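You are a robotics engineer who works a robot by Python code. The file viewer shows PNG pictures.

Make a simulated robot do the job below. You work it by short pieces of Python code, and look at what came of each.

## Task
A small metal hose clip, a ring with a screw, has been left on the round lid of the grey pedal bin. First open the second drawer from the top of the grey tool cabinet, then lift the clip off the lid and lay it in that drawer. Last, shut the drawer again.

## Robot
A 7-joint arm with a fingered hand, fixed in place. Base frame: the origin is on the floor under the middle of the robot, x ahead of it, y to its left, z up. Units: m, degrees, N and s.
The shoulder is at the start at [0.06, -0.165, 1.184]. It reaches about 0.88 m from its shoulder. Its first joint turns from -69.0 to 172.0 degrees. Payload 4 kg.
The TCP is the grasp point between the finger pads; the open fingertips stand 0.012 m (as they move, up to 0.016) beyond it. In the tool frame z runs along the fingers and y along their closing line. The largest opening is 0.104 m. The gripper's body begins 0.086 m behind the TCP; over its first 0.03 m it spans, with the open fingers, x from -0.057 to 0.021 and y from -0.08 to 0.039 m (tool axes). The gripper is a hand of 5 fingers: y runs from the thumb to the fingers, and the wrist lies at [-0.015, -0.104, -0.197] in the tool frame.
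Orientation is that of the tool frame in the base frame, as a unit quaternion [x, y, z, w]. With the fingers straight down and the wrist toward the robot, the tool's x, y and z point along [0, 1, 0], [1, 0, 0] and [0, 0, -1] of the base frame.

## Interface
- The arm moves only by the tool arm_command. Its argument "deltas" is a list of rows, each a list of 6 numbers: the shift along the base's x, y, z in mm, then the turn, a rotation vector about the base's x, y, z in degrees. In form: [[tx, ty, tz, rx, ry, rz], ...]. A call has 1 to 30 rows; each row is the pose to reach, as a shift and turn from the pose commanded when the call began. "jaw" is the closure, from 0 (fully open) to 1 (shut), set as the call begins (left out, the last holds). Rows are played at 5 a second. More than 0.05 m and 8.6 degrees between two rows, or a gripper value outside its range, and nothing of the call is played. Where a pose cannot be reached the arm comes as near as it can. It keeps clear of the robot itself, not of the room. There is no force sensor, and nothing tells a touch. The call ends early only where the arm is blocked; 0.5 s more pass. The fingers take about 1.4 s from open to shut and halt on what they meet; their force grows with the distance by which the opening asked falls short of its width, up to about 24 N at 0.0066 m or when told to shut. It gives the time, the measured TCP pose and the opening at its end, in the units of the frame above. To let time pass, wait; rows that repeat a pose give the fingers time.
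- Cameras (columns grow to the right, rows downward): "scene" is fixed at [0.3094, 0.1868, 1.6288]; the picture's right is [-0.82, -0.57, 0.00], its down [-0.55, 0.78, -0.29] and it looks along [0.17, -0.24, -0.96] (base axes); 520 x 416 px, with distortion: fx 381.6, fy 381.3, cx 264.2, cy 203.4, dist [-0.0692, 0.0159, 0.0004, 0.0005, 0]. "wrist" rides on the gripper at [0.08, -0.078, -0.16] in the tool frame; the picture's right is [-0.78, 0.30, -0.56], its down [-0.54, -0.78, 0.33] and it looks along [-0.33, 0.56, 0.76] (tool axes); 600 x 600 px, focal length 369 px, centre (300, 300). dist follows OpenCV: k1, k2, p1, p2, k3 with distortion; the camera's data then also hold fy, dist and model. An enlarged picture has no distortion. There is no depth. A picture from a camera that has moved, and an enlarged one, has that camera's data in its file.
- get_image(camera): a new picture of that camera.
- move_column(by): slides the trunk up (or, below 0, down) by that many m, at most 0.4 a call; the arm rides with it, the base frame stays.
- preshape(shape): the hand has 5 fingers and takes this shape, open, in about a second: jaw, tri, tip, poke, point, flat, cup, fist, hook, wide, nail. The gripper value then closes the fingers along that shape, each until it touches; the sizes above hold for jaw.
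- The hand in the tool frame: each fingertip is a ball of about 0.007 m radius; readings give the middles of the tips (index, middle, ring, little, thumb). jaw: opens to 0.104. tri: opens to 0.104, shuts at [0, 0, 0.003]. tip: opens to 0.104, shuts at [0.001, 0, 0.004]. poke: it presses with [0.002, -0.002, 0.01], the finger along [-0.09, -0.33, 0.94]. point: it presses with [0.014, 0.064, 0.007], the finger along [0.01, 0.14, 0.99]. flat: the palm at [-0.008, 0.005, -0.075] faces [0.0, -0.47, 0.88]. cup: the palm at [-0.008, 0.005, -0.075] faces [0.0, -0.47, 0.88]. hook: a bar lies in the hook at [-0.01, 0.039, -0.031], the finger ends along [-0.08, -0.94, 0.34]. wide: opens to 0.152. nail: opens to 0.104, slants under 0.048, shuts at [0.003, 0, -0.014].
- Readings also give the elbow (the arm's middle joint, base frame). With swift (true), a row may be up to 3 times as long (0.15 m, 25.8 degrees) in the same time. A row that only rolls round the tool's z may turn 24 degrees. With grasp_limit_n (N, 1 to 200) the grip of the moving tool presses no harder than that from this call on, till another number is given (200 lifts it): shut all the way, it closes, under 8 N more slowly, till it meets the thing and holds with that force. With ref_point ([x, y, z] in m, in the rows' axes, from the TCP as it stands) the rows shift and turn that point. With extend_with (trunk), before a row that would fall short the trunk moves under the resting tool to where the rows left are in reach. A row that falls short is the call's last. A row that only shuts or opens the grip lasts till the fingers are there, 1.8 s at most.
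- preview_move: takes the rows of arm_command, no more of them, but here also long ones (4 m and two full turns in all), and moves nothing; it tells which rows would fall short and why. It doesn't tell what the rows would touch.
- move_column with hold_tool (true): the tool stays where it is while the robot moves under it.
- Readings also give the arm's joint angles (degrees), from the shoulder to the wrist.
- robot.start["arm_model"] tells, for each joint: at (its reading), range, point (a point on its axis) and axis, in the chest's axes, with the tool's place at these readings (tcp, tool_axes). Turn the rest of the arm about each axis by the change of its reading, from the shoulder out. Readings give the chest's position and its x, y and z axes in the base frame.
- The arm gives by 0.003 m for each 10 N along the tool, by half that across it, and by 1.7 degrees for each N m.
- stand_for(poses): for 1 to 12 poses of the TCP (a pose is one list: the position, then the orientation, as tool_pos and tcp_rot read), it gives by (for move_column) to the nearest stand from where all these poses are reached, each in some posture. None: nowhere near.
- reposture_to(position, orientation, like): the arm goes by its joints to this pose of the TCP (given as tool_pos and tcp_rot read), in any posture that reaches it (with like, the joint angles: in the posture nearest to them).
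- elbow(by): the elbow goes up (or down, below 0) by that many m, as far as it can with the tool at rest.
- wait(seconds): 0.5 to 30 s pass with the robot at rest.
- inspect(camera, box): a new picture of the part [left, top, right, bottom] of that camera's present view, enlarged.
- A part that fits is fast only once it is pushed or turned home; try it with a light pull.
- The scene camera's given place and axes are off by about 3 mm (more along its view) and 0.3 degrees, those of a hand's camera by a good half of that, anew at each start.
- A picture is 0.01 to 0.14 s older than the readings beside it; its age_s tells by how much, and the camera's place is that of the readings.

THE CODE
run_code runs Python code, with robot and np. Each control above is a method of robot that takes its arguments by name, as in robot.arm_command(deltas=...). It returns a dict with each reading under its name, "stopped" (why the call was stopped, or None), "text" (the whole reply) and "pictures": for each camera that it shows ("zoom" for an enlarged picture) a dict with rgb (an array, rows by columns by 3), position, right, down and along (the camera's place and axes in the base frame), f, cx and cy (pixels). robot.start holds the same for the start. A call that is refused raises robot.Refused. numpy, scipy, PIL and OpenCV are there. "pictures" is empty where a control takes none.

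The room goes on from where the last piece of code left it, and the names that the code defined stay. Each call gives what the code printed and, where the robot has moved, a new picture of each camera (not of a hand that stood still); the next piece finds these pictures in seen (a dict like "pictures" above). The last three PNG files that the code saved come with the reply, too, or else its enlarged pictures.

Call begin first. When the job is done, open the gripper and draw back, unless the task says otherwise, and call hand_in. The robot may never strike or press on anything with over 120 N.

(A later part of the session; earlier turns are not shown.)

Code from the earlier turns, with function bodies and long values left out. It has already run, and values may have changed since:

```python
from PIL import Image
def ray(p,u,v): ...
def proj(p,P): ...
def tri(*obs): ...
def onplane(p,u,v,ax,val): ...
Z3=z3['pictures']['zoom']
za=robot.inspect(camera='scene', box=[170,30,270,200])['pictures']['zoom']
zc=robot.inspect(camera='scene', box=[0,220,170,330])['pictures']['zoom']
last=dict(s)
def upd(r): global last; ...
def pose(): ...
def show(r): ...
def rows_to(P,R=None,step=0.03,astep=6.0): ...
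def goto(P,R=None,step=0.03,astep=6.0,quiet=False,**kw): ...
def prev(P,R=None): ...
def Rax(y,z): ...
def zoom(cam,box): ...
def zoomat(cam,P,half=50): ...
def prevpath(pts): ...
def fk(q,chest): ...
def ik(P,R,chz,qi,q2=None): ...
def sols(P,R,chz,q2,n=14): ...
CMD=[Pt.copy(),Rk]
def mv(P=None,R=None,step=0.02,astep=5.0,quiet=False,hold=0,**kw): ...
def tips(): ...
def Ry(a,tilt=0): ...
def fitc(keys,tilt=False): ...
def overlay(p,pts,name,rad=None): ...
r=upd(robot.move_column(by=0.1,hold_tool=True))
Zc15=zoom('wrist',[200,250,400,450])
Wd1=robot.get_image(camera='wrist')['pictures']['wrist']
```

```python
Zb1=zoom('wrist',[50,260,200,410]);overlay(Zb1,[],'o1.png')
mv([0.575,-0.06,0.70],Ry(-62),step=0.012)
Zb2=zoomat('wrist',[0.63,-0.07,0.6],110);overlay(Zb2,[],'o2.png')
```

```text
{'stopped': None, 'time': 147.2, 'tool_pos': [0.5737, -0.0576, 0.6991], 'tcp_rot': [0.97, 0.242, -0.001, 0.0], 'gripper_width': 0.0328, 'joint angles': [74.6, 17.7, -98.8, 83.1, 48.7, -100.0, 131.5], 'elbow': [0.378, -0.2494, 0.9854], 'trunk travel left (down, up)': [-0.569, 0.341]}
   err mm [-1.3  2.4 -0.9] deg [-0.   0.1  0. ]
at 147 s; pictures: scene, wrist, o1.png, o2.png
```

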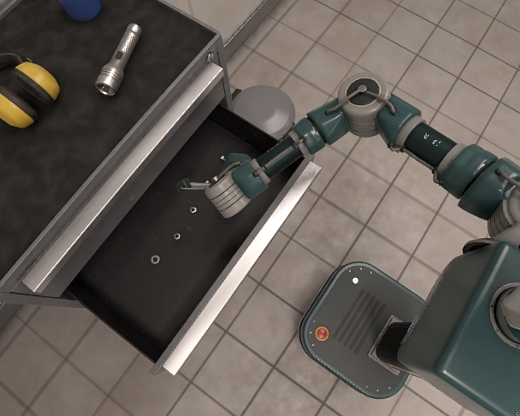

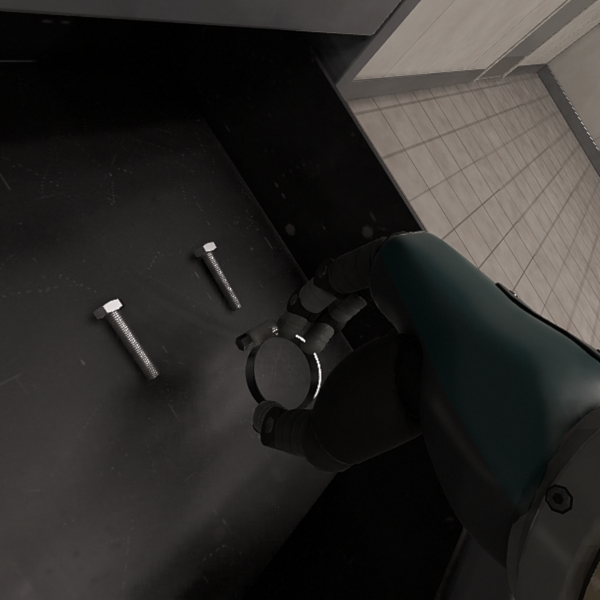

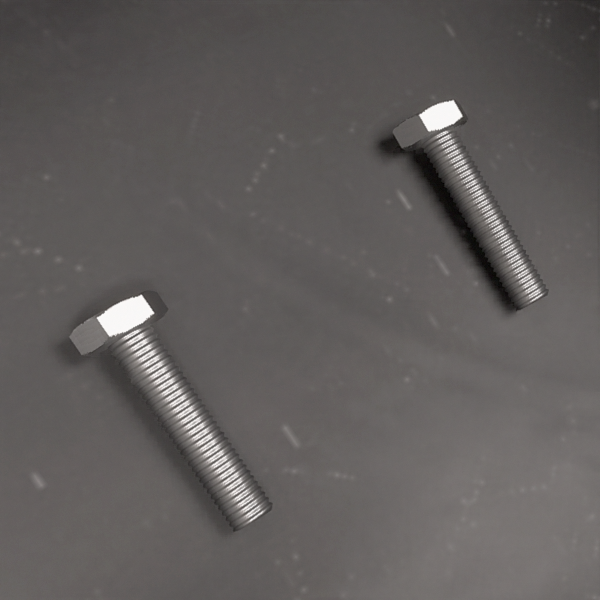

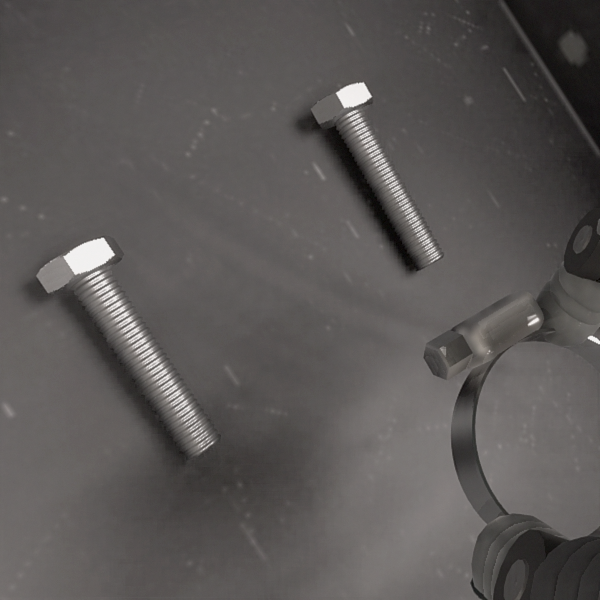

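```python
for n,a,b in (('scr1',(404,199),(319,171)),('scr2',(291,436),(232,375)),('scr3',(38,480),(8,410)),('spot',(47,177),(11,133)),('b1tip',(533,302),(432,262)),('b2tip',(253,519),(206,449)),('b2head',(127,315),(89,256))):
    print(n,tri((Zb1,*a),(Zb2,*b)))
print('panel inner top edge',onplane(Wd1,310,512,2,0.757),onplane(Wd1,255,598,2,0.757))
# ring in tool frame
p,R=pose()
```

```text
scr1 (array([ 0.6618, -0.1017,  0.5908]), [0.0001, 0.0001])
scr2 (array([ 0.623 , -0.0466,  0.59  ]), [0.0001, 0.0001])
scr3 (array([0.6441, 0.    , 0.5827]), [0.0001, 0.0001])
spot (array([ 0.7047, -0.0341,  0.5906]), [0.0001, 0.0001])
b1tip (array([ 0.6204, -0.1118,  0.5996]), [0.0, 0.0])
b2tip (array([ 0.6104, -0.0276,  0.6003]), [0.0003, 0.0003])
b2head (array([ 0.6649, -0.0292,  0.6033]), [0.0001, 0.0001])
panel inner top edge [ 0.4714 -0.0503  0.757 ] [0.4667 0.0038 0.757 ]
at 147 s; pictures: none, as the robot has not moved
```

```python
mv([0.582,-0.066,0.66],Ry(-67),step=0.01,astep=1.5)
mv([0.582,-0.066,0.622],Ry(-67),step=0.007,hold=1)
Zs=zoomat('scene',[0.55,-0.02,0.75],70);overlay(Zs,[],'o1.png')
Zb3=zoom('wrist',[130,200,400,470]);overlay(Zb3,[],'o2.png')
```

```text
{'stopped': None, 'time': 148.6, 'tool_pos': [0.5805, -0.0629, 0.6592], 'tcp_rot': [0.98, 0.2, 0.001, -0.001], 'gripper_width': 0.0327, 'joint angles': [70.4, 15.2, -98.8, 75.4, 46.9, -97.5, 133.6], 'elbow': [0.3718, -0.2363, 0.9602], 'trunk travel left (down, up)': [-0.569, 0.341]}
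   err mm [-1.5  3.1 -0.8] deg [ 0.1 -0.1  0.1]
{'stopped': None, 'time': 150.8, 'tool_pos': [0.5819, -0.0637, 0.6234], 'tcp_rot': [0.98, 0.2, 0.001, -0.001], 'gripper_width': 0.0331, 'joint angles': [67.9, 13.5, -101.1, 70.5, 45.9, -93.2, 134.0], 'elbow': [0.3666, -0.2239, 0.9431], 'trunk travel left (down, up)': [-0.569, 0.341]}
   err mm [-0.1  2.3  1.4] deg [ 0.1 -0.1  0.1]
at 151 s; pictures: scene, wrist, o1.png, o2.png
```

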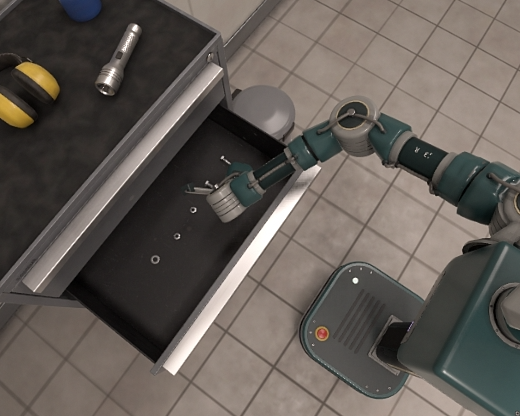

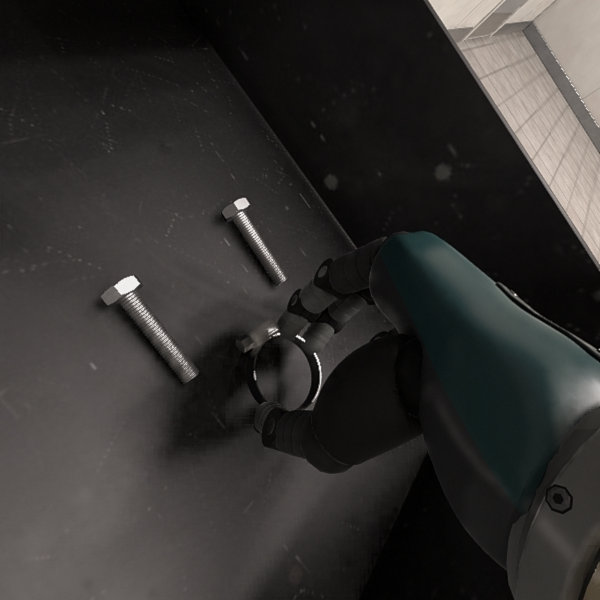

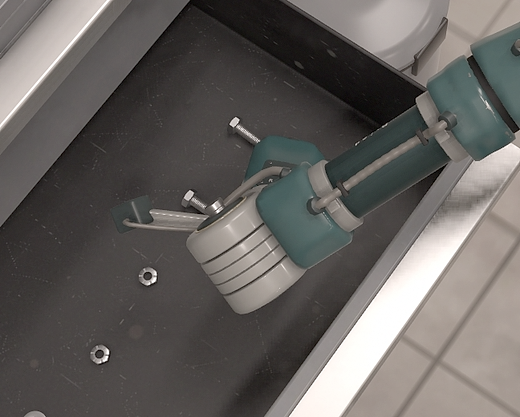

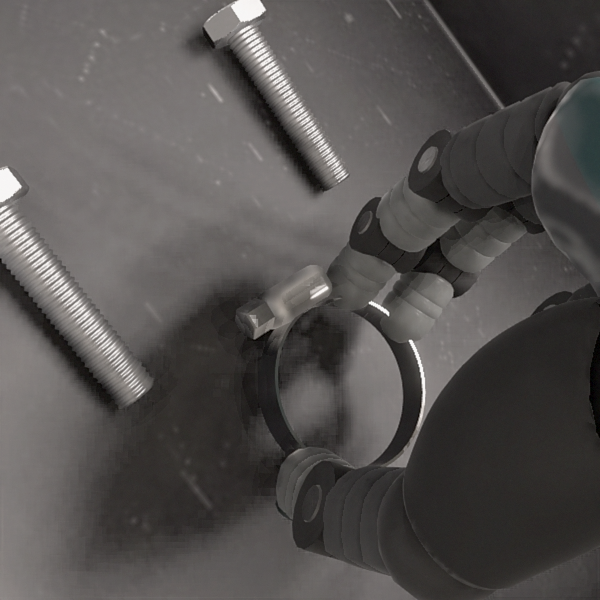

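```python
print(tri((Zb1,404,199),(Zb2,319,171),(Zb3,214,92)),tri((Zb1,291,436),(Zb2,232,375),(Zb3,196,488)),tri((Zb1,533,302),(Zb2,432,262),(Zb3,336,183)))
for z in (0.613,0.609,0.606,0.604,0.602,0.600,0.598):
    mv([0.582,-0.066,z],step=0.003,hold=2,quiet=True)
    print(z,pose()[0],(pose()[1]*CMD[1].inv()).as_rotvec(degrees=True).round(2),[last['fingertips'][i] for i in (0,1,4)],last['gripper_width'])
    if pose()[0][2]-z>0.0028: break
Zb4=zoom('wrist',[130,200,400,470]);overlay(Zb4,[],'o2.png')
```

```text
(array([ 0.6599, -0.0986,  0.5979]), [0.0009, 0.0009, 0.0013]) (array([ 0.6129, -0.0011,  0.7157]), [0.0145, 0.0036, 0.0158]) (array([ 0.6195, -0.1094,  0.604 ]), [0.0008, 0.0007, 0.0013])
0.613 [ 0.5808 -0.0639  0.6133] [ 0.14 -0.09  0.07] [[0.0079, 0.0231, 0.0043], [-0.0086, 0.0235, 0.004], [-0.001, -0.0271, 0.0031]] 0.0331
0.609 [ 0.5806 -0.0652  0.6081] [ 0.14 -0.09  0.07] [[0.0079, 0.0231, 0.0043], [-0.0086, 0.0235, 0.004], [-0.001, -0.0271, 0.0031]] 0.0331
0.606 [ 0.5809 -0.0658  0.6089] [ 0.05 -0.22  0.07] [[0.0079, 0.0214, 0.004], [-0.0086, 0.0235, 0.004], [-0.001, -0.0271, 0.0031]] 0.0333
at 154 s; pictures: scene, wrist, o2.png
```

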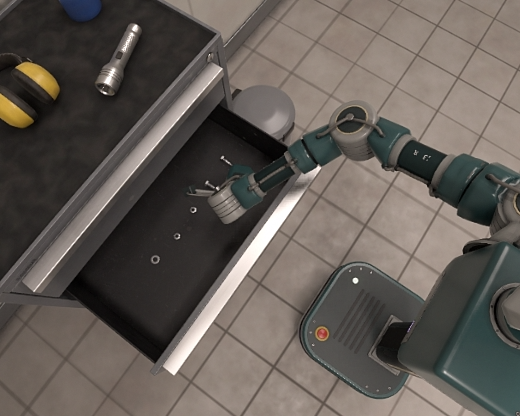

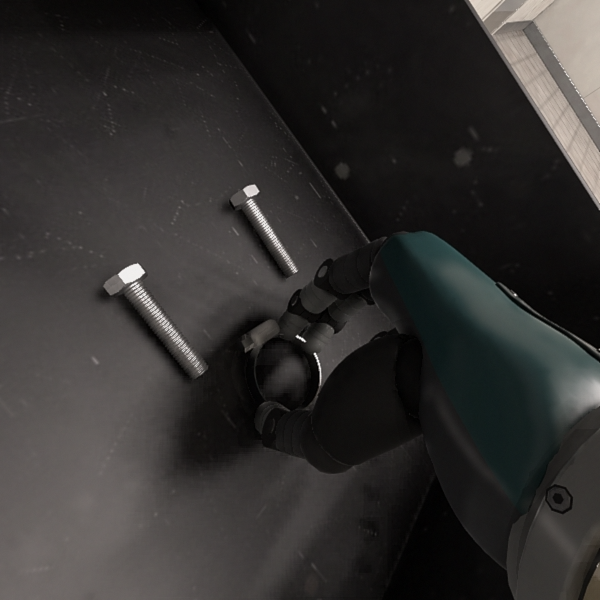

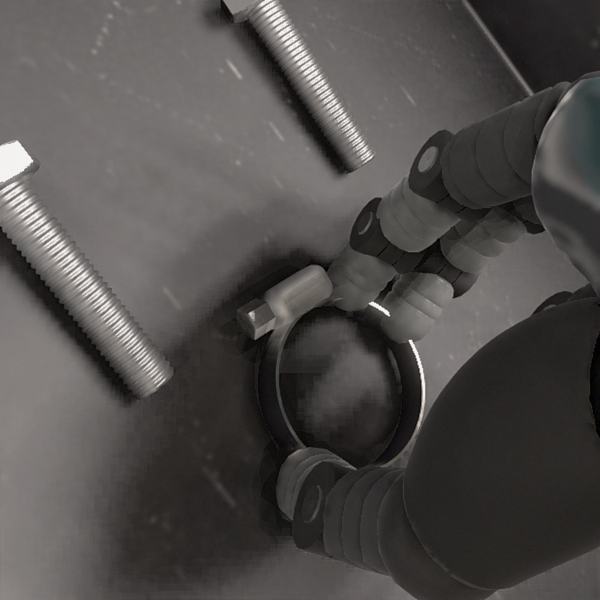

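```python
mv([0.582,-0.066,0.6085],step=0.003,quiet=True)
mv(jaw=0.44,hold=5)
print(last['fingertips'])
mv([0.582,-0.066,0.64],step=0.006)
Zb5=zoom('wrist',[130,230,400,500]);overlay(Zb5,[],'o2.png')
```

```text
{'stopped': None, 'time': 156.4, 'tool_pos': [0.5802, -0.0643, 0.6083], 'tcp_rot': [0.98, 0.2, 0.001, -0.001], 'gripper_width': 0.0583, 'joint angles': [66.6, 12.9, -101.2, 68.9, 44.9, -92.0, 134.0], 'elbow': [0.3633, -0.2229, 0.9362], 'trunk travel left (down, up)': [-0.569, 0.341]}
   err mm [-1.8  1.7 -0.2] deg [ 0.1 -0.1  0.1]
[[0.0088, 0.0356, 0.0041], [-0.0089, 0.0356, 0.0038], [-0.0249, -0.007, -0.0544], [-0.036, -0.0077, -0.0619], [0.0001, -0.0377, 0.0033]]
{'stopped': None, 'time': 158.1, 'tool_pos': [0.5807, -0.0647, 0.6412], 'tcp_rot': [0.98, 0.2, 0.001, -0.001], 'gripper_width': 0.0583, 'joint angles': [68.9, 14.9, -99.4, 73.5, 45.9, -95.6, 133.6], 'elbow': [0.3695, -0.2323, 0.9508], 'trunk travel left (down, up)': [-0.569, 0.341]}
   err mm [-1.3  1.3  1.2] deg [ 0.1 -0.1  0.1]
at 158 s; pictures: scene, wrist, o2.png
```

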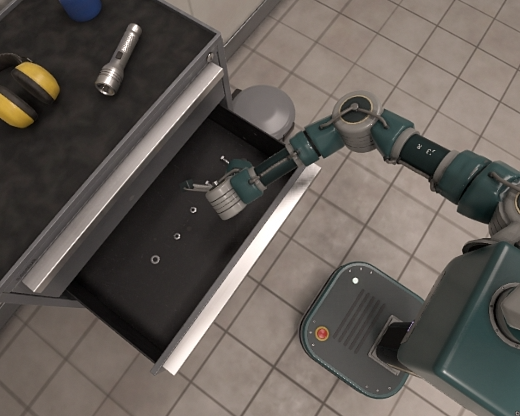

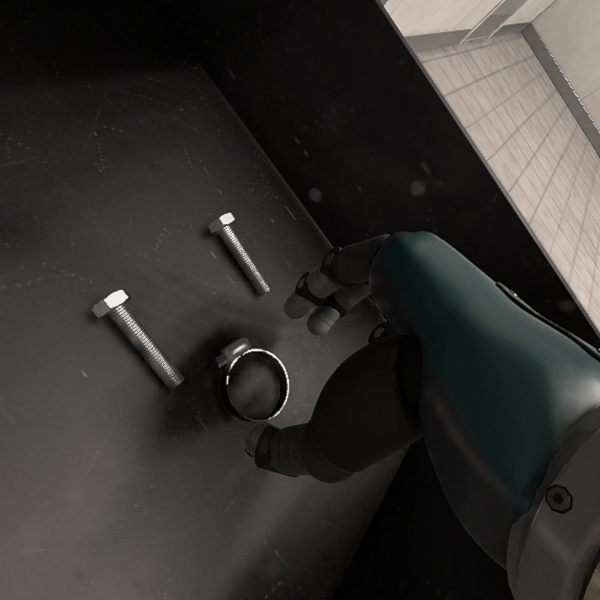

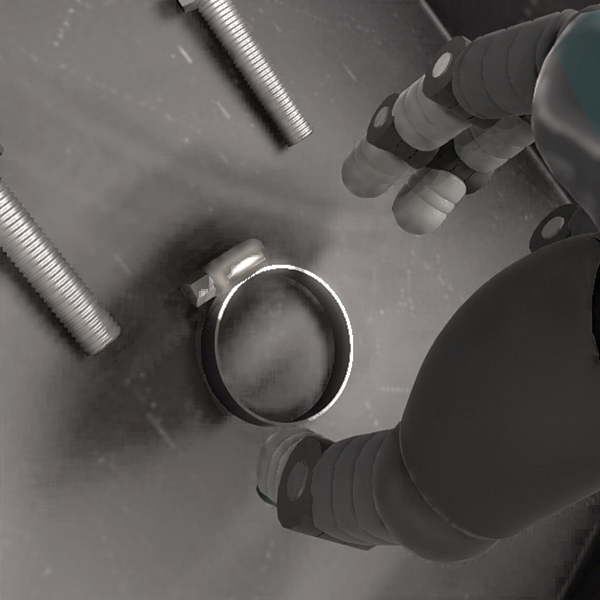

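```python
mv([0.57,-0.066,0.73],Ry(-62),step=0.015,astep=2,quiet=True)
mv([0.55,-0.08,0.82],Ry(-55),step=0.015,astep=2)
r=upd(robot.preshape(shape='fist'));print(r['fingertips'],r['gripper_width'])
Rp=Ry(10,25)
prevpath([([0.44,-0.1,0.82],Ry(-45)),([0.33,-0.1,0.81],Ry(-45)),([0.33,-0.08,0.70],Ry(-20,10)),([0.34,-0.03,0.61],Rp),([0.5,-0.03,0.61],Rp),([0.70,-0.03,0.61],Rp)])
```

```text
{'stopped': None, 'time': 162.2, 'tool_pos': [0.5479, -0.0784, 0.8198], 'tcp_rot': [0.954, 0.3, -0.001, -0.001], 'gripper_width': 0.0583, 'joint angles': [90.0, 26.5, -100.2, 101.3, 59.5, -104.1, 129.0], 'elbow': [0.3734, -0.3003, 1.0727], 'trunk travel left (down, up)': [-0.569, 0.341]}
   err mm [-2.1  1.6 -0.2] deg [ 0.1  0.1 -0.1]
[[0.0051, -0.0063, -0.054], [-0.0101, -0.0083, -0.0522], [-0.0262, -0.011, -0.0571], [-0.038, -0.01, -0.062], [0.021, 0.0208, -0.0204]] 0.0
would fall short: row 2, 3 (row 2: joint 4 at its end (1 is at the shoulder); short by 0.01 m and 0.0 degrees; another posture of the arm reaches the last pose; with extend_with the robot looks for a place from which the rows are in reach)
fingertips at the last pose, as now bent (base frame): [[0.672, -0.029, 0.656], [0.674, -0.045, 0.653], [0.672, -0.062, 0.657], [0.672, -0.074, 0.661], [0.708, -0.008, 0.637]]
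at 164 s; pictures: scene, wrist
```

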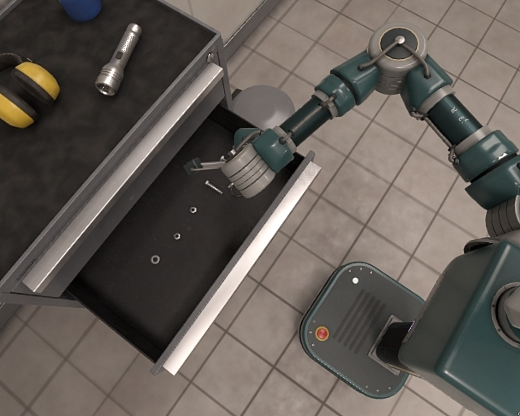

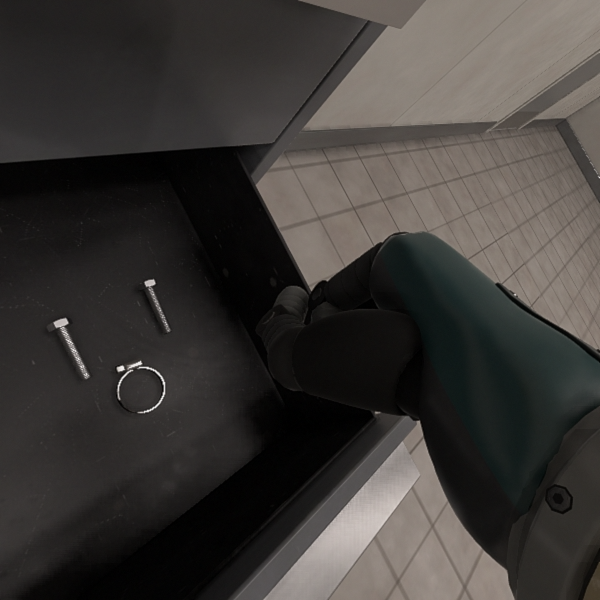

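```python
path=[([0.47,-0.25,0.83],Ry(-45)),([0.40,-0.38,0.82],Ry(-30,5)),([0.35,-0.38,0.68],Ry(-5,20)),([0.33,-0.30,0.61],Ry(0,25)),([0.34,-0.03,0.61],Rp),([0.5,-0.03,0.61],Rp),([0.70,-0.03,0.61],Rp)]
prevpath(path)
Zf=zoom('scene',[170,130,300,230]);overlay(Zf,[],'o1.png')
```

```text
every row is in reach
fingertips at the last pose, as now bent (base frame): [[0.672, -0.029, 0.656], [0.674, -0.045, 0.653], [0.672, -0.062, 0.657], [0.672, -0.074, 0.661], [0.708, -0.008, 0.637]]
at 164 s; pictures: scene, wrist, o1.png
```

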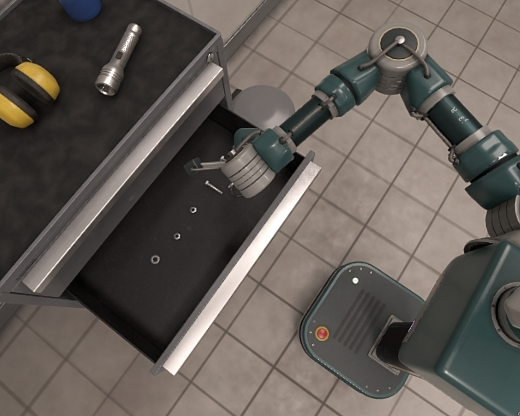

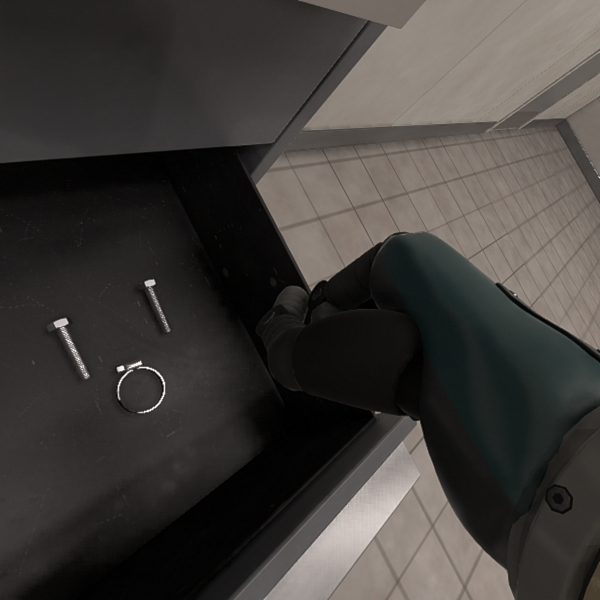

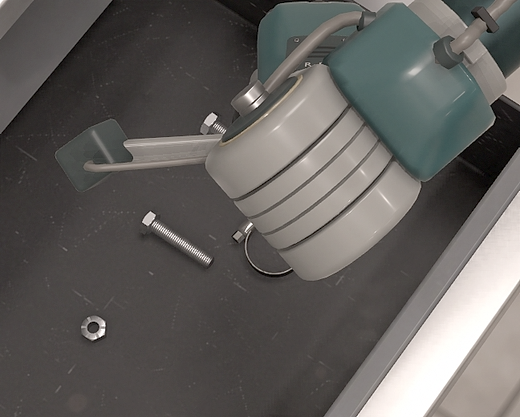

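```python
for P,R in path[:5]:
    r=mv(P,R,step=0.025,astep=4)
    if r['stopped']: break
Zf=zoom('scene',[130,130,330,290]);overlay(Zf,[],'o1.png')
```

```text
{'stopped': None, 'time': 165.9, 'tool_pos': [0.4647, -0.2489, 0.8299], 'tcp_rot': [0.925, 0.381, -0.002, -0.001], 'gripper_width': 0.096, 'joint angles': [90.5, 63.3, -102.7, 127.9, 48.3, -94.2, 112.1], 'elbow': [0.2327, -0.461, 1.0886], 'trunk travel left (down, up)': [-0.569, 0.341]}
   err mm [-5.3  1.1 -0.1] deg [ 0.   0.3 -0.2]
{'stopped': None, 'time': 167.7, 'tool_pos': [0.3968, -0.3789, 0.8176], 'tcp_rot': [0.865, 0.5, 0.022, 0.039], 'gripper_width': 0.096, 'joint angles': [85.8, 98.6, -104.5, 135.4, 33.6, -65.7, 82.9], 'elbow': [0.0303, -0.5034, 1.0829], 'trunk travel left (down, up)': [-0.583, 0.327]}
   err mm [-3.2  1.1 -2.4] deg [-0.1 -0.1  0.1]
{'stopped': None, 'time': 170.5, 'tool_pos': [0.3483, -0.3783, 0.6795], 'tcp_rot': [0.726, 0.665, 0.118, 0.128], 'gripper_width': 0.096, 'joint angles': [72.9, 96.9, -134.3, 122.1, -47.8, -39.9, 129.6], 'elbow': [0.0325, -0.5017, 1.0829], 'trunk travel left (down, up)': [-0.583, 0.327]}
   err mm [-1.7  1.7 -0.5] deg [ 0.1 -0.1 -0. ]
{'stopped': None, 'time': 171.9, 'tool_pos': [0.3287, -0.2974, 0.6104], 'tcp_rot': [0.691, 0.69, 0.154, 0.154], 'gripper_width': 0.096, 'joint angles': [43.8, 75.5, -123.4, 116.0, -58.3, -64.7, 137.2], 'elbow': [0.1213, -0.4896, 1.0089], 'trunk travel left (down, up)': [-0.583, 0.327]}
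   err mm [-1.3  2.6  0.4] deg [ 0.  -0.1 -0.1]
{'stopped': None, 'time': 174.6, 'tool_pos': [0.3377, -0.0292, 0.6115], 'tcp_rot': [0.63, 0.746, 0.164, 0.137], 'gripper_width': 0.096, 'joint angles': [39.2, 38.5, -116.0, 119.3, -39.9, -84.9, 108.6], 'elbow': [0.2281, -0.3639, 0.8689], 'trunk travel left (down, up)': [-0.583, 0.327]}
   err mm [-2.3  0.8  1.5] deg [ 0.1  0.3 -0.3]
at 175 s; pictures: scene, wrist, o1.png
```

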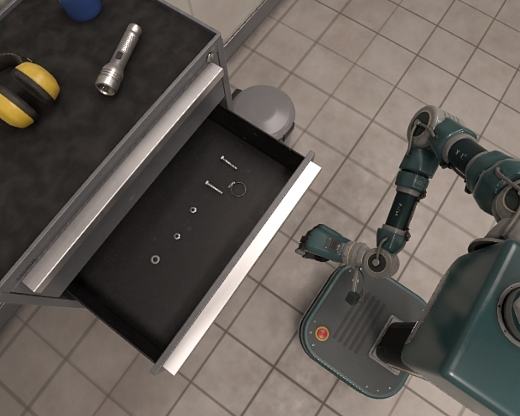

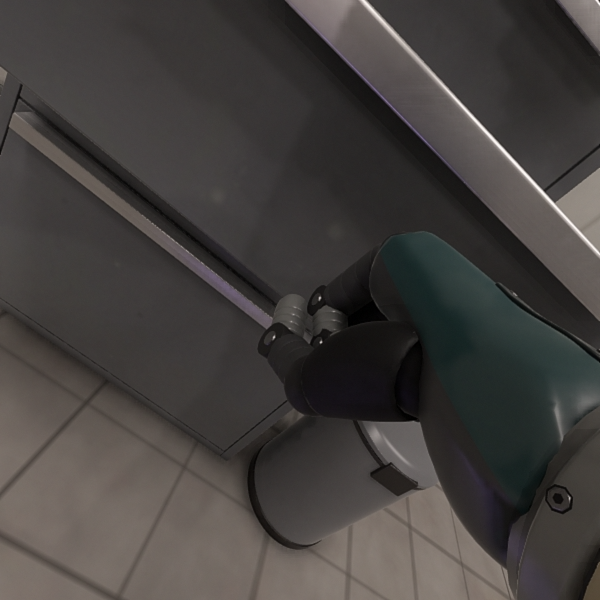

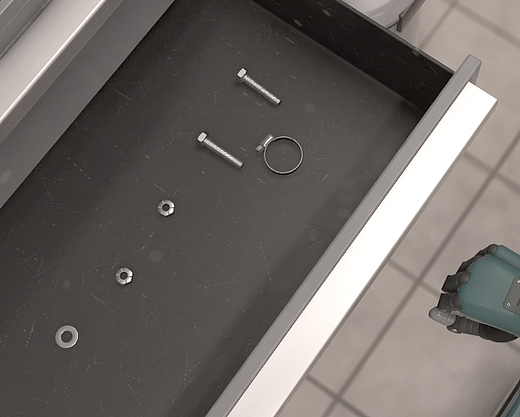

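```python
print(last['fingertips'])
Za0=zoom('scene',[260,120,340,200]);overlay(Za0,[],'o1.png')
mv([0.395,-0.03,0.612],Rp,step=0.012,quiet=True)
mv([0.43,-0.03,0.612],Rp,step=0.004)
mv([0.55,-0.03,0.612],Rp,step=0.008,hold=1)
print(last['fingertips'])
Za1=zoom('scene',[220,90,300,170]);overlay(Za1,[],'o2.png')
```

```text
[[0.0066, -0.0046, -0.0584], [-0.0088, -0.0063, -0.0574], [-0.0251, -0.0106, -0.0634], [-0.0369, -0.0102, -0.0667], [0.0202, 0.0187, -0.02]]
{'stopped': None, 'time': 179.1, 'tool_pos': [0.4279, -0.0267, 0.6119], 'tcp_rot': [0.629, 0.747, 0.165, 0.14], 'gripper_width': 0.096, 'joint angles': [47.3, 37.4, -111.6, 111.7, -30.4, -74.1, 109.1], 'elbow': [0.2639, -0.3583, 0.8927], 'trunk travel left (down, up)': [-0.583, 0.327]}
   err mm [-2.1  3.3 -0.1] deg [-0.1 -0.  -0.2]
{'stopped': None, 'time': 182.7, 'tool_pos': [0.5489, -0.0291, 0.6111], 'tcp_rot': [0.629, 0.746, 0.167, 0.139], 'gripper_width': 0.096, 'joint angles': [54.6, 33.3, -106.2, 95.7, -21.1, -58.3, 108.4], 'elbow': [0.2972, -0.3347, 0.912], 'trunk travel left (down, up)': [-0.583, 0.327]}
   err mm [-1.1  0.9 -0.9] deg [ 0.2 -0.1 -0.2]
[[0.0066, -0.0046, -0.0584], [-0.0101, -0.007, -0.0574], [-0.0251, -0.0106, -0.0634], [-0.0369, -0.0102, -0.0667], [0.0202, 0.0187, -0.02]]
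at 183 s; pictures: scene, wrist, o1.png, o2.png
```

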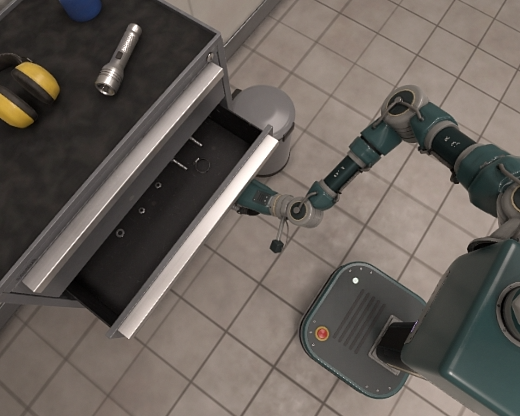

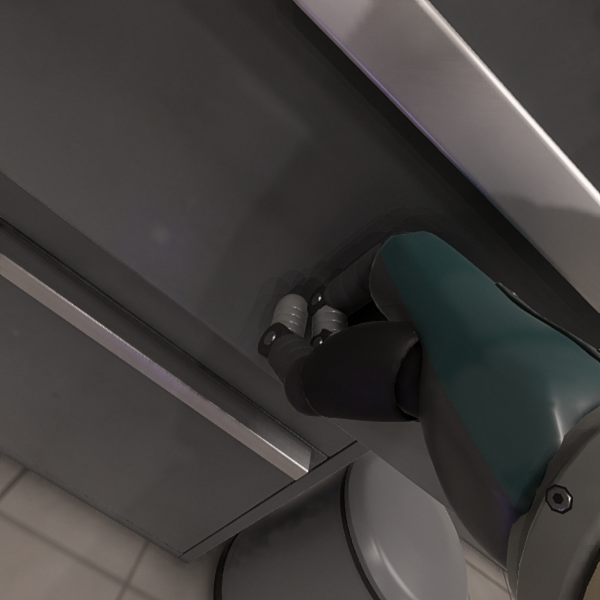

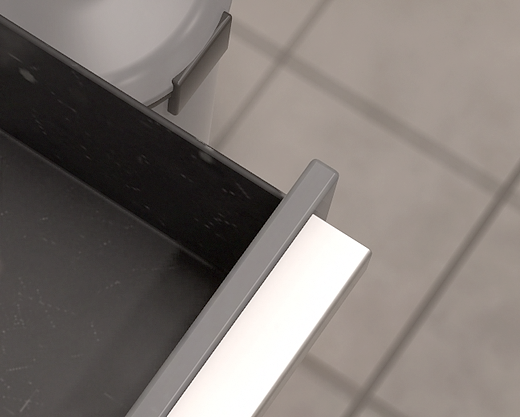

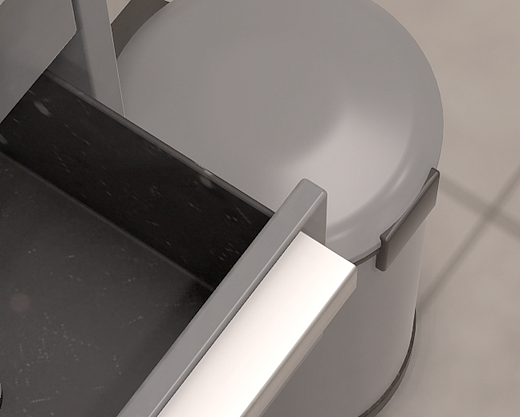

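```python
a=onplane(za,286,201,2,0.754);b=onplane(Za0,371,251,2,0.754);c=onplane(Za1,356,266,2,0.754)
print(a,b,c,'left',a[0]-c[0],'shut at tcp x',pose()[0][0]+a[0]-c[0])
xs=pose()[0][0]+a[0]-c[0]
mv([xs-0.06,-0.03,0.612],Rp,step=0.008,quiet=True)
mv([xs-0.02,-0.03,0.612],Rp,step=0.005,hold=1)
Za2=zoom('scene',[170,30,270,200])
```

```text
[ 0.6788 -0.1851  0.754 ] [ 0.3981 -0.186   0.754 ] [ 0.5268 -0.1858  0.754 ] left 0.1519999999999999 shut at tcp x 0.7009
{'stopped': None, 'time': 187.8, 'tool_pos': [0.6779, -0.0282, 0.612], 'tcp_rot': [0.628, 0.747, 0.168, 0.14], 'gripper_width': 0.096, 'joint angles': [59.8, 22.9, -103.4, 68.4, -14.7, -38.8, 108.1], 'elbow': [0.3367, -0.2773, 0.9219], 'trunk travel left (down, up)': [-0.583, 0.327]}
   err mm [-3.   1.8  0. ] deg [ 0.1 -0.2 -0.1]
at 188 s; pictures: scene, wrist, 239_zoom.png
```

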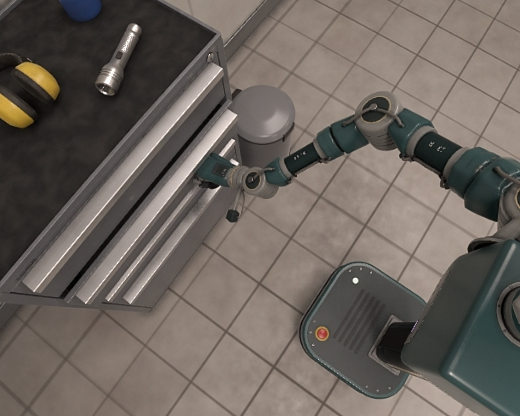

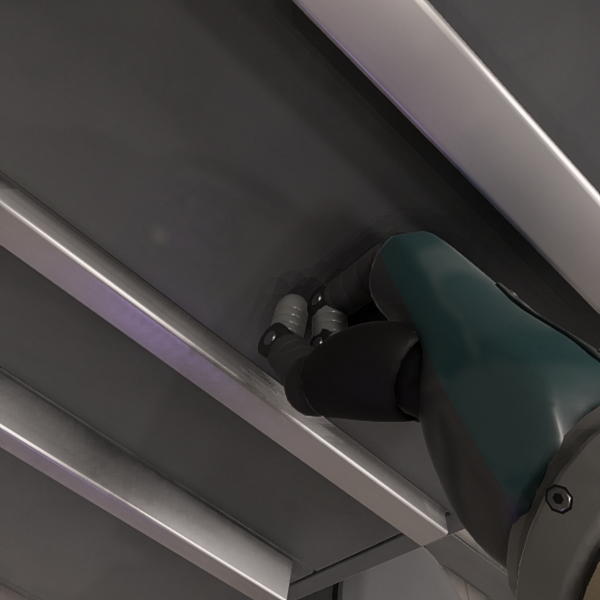

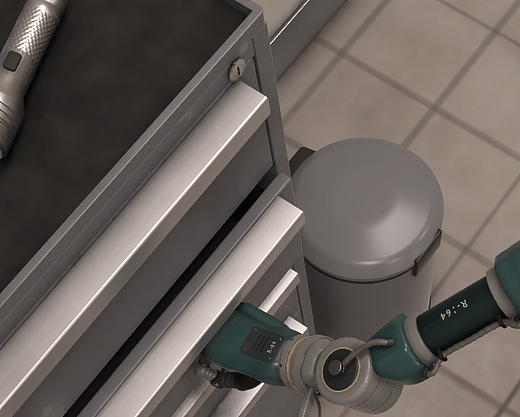

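```python
c=onplane(Za2,304,213,2,0.754);print('left',a[0]-c[0],pose()[0][0]+a[0]-c[0])
for x in (0.692,0.699,0.703,0.706,0.709,0.712):
    r=mv([x,-0.03,0.612],Rp,step=0.003,hold=2,quiet=True)
    print(x,pose()[0],(pose()[1]*CMD[1].inv()).as_rotvec(degrees=True).round(2),last['fingertips'][4])
    if r['stopped'] or x-pose()[0][0]>0.0055: break
Za3=zoom('scene',[170,30,270,200])
```

```text
left 0.024399999999999977 0.7023
0.692 [ 0.6922 -0.0263  0.6117] [ 0.05 -0.01 -0.1 ] [0.0202, 0.0187, -0.02]
0.699 [ 0.6985 -0.0278  0.6106] [ 0.05 -0.01 -0.1 ] [0.0202, 0.0187, -0.02]
0.703 [ 0.7024 -0.0258  0.6111] [ 0.21  0.   -0.06] [0.0202, 0.0187, -0.02]
0.706 [ 0.7052 -0.0285  0.612 ] [ 0.06 -0.17 -0.1 ] [0.0202, 0.0187, -0.02]
0.709 [ 0.7042 -0.0262  0.611 ] [ 0.09 -0.66 -0.02] [0.0202, 0.0187, -0.02]
0.712 [ 0.7061 -0.0268  0.6102] [ 0.12 -0.91 -0.43] [0.0202, 0.0187, -0.02]
at 194 s; pictures: scene, wrist, 247_zoom.png
```

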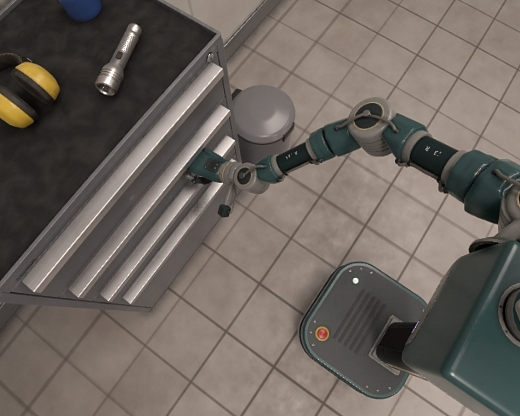

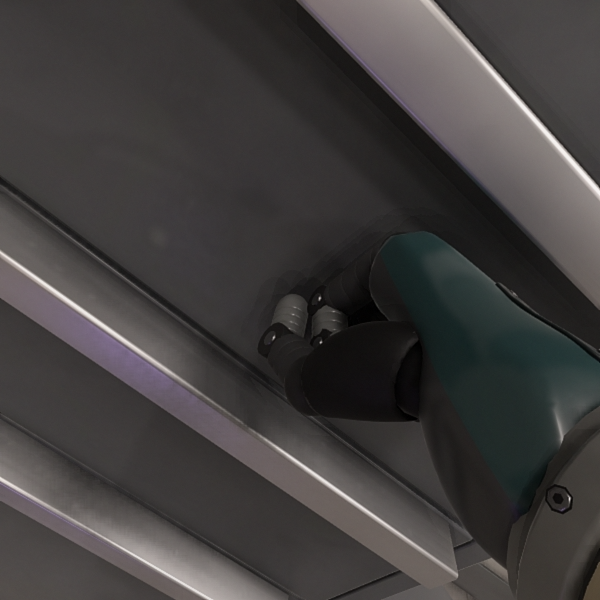

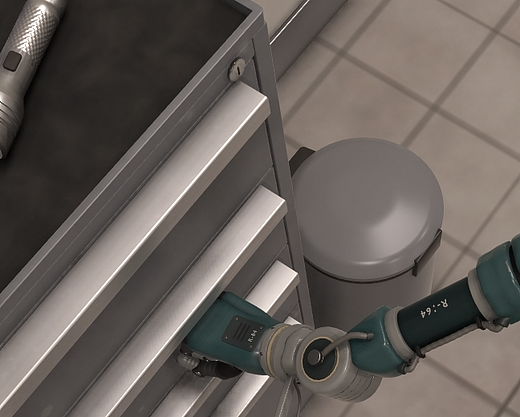

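```python
mv([0.66,-0.03,0.612],Rp,step=0.01,quiet=True)
mv([0.52,-0.08,0.63],Rp,step=0.025,quiet=True)
mv([0.43,-0.25,0.68],Ry(0,15),step=0.025)
r=upd(robot.preshape(shape='jaw'))
r=mv(jaw=0,grasp_limit_n=200)
r=upd(robot.wait(seconds=3))
Za4=zoom('scene',[170,30,270,200]);Zc_=zoom('scene',[0,220,170,330]);Z3_=zoom('scene',[0,0,260,320])
def diff(A,B): return np.clip(np.abs(A['rgb'].astype(int)-B['rgb'].astype(int))*4,0,255).astype(np.uint8)
Image.fromarray(np.hstack([za['rgb'],Za4['rgb'],diff(za,Za4)])).save('o1.png')
Image.fromarray(np.hstack([zc['rgb'],Zc_['rgb'],diff(zc,Zc_)])).save('o2.png')
Image.fromarray(np.hstack([Z3['rgb'],Z3_['rgb'],diff(Z3,Z3_)])).save('o3.png')
```

```text
{'stopped': None, 'time': 199.4, 'tool_pos': [0.4295, -0.2505, 0.6804], 'tcp_rot': [0.701, 0.701, 0.092, 0.094], 'gripper_width': 0.096, 'joint angles': [59.6, 75.7, -109.8, 125.5, -15.2, -51.1, 104.4], 'elbow': [0.1442, -0.4912, 1.0293], 'trunk travel left (down, up)': [-0.583, 0.327]}
   err mm [-0.5 -0.5  0.4] deg [-0.2 -0.1 -0. ]
{'stopped': None, 'time': 201.0, 'tool_pos': [0.4285, -0.2496, 0.6808], 'tcp_rot': [0.701, 0.701, 0.092, 0.094], 'gripper_width': 0.1036, 'joint angles': [59.5, 75.7, -109.9, 125.5, -15.3, -51.1, 104.4], 'elbow': [0.1442, -0.4912, 1.0293], 'trunk travel left (down, up)': [-0.583, 0.327]}
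   err mm [-1.5  0.4  0.8] deg [-0.2 -0.1 -0. ]
at 204 s; pictures: scene, wrist, o1.png, o2.png, o3.png
```

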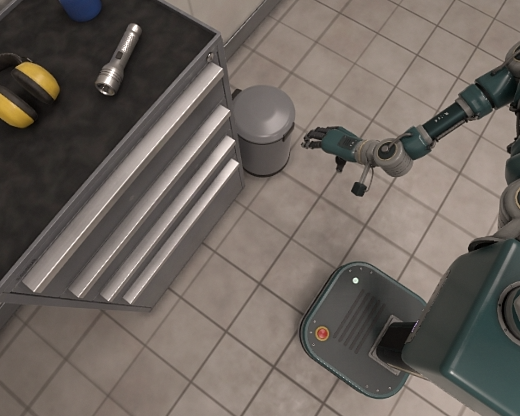

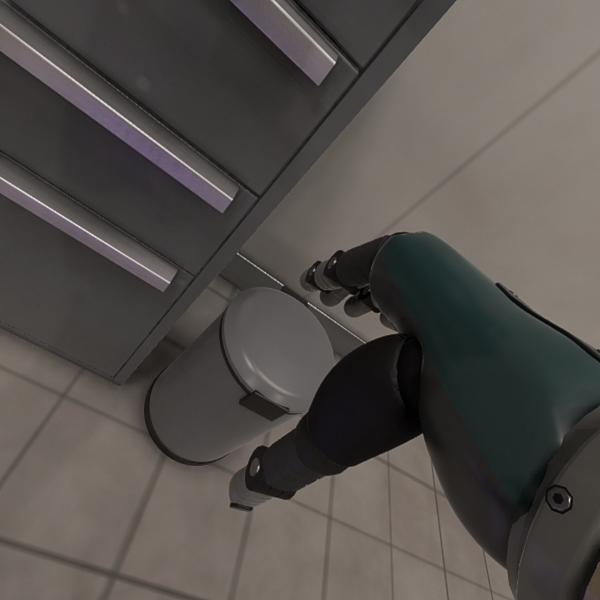

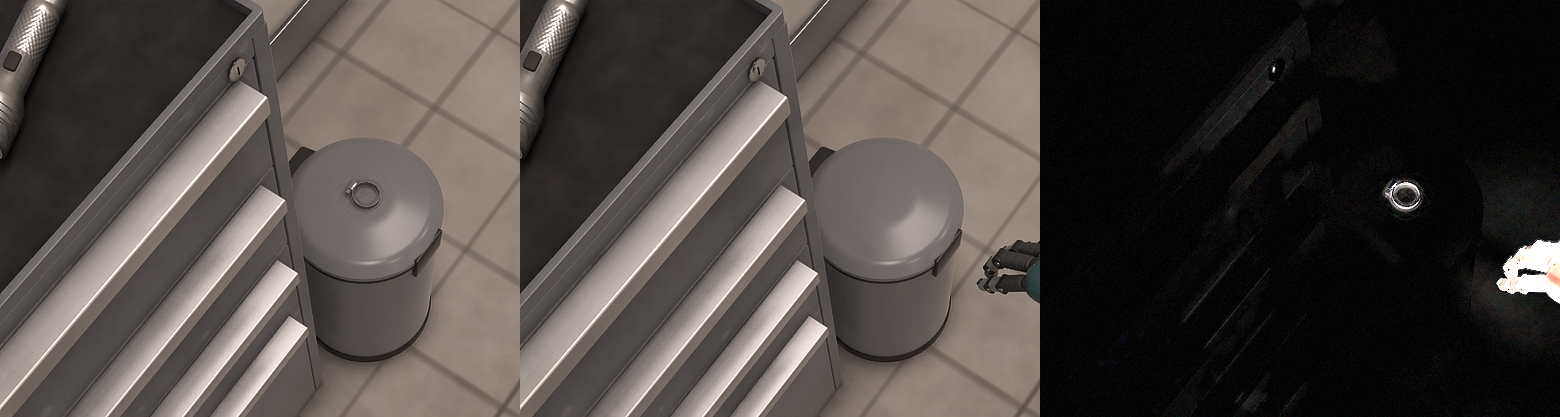

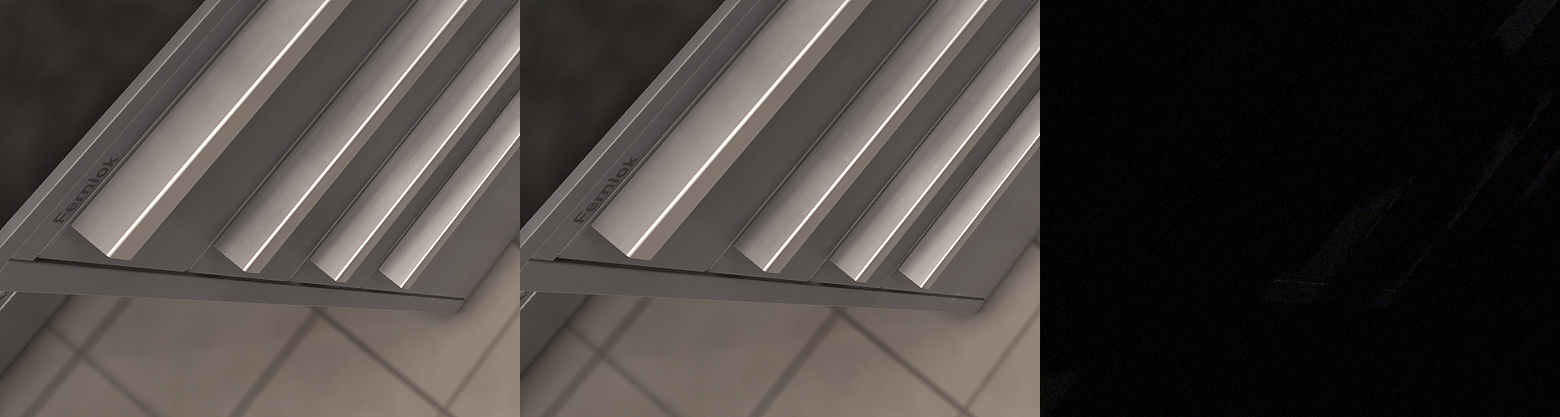

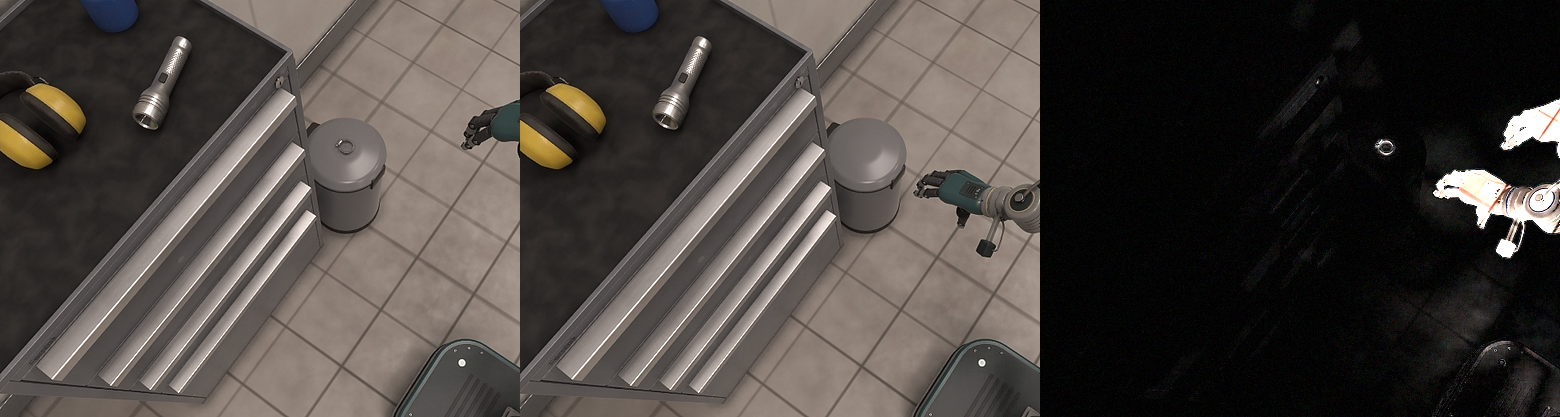

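Request:
hand_in()

```text
Handed in.
```

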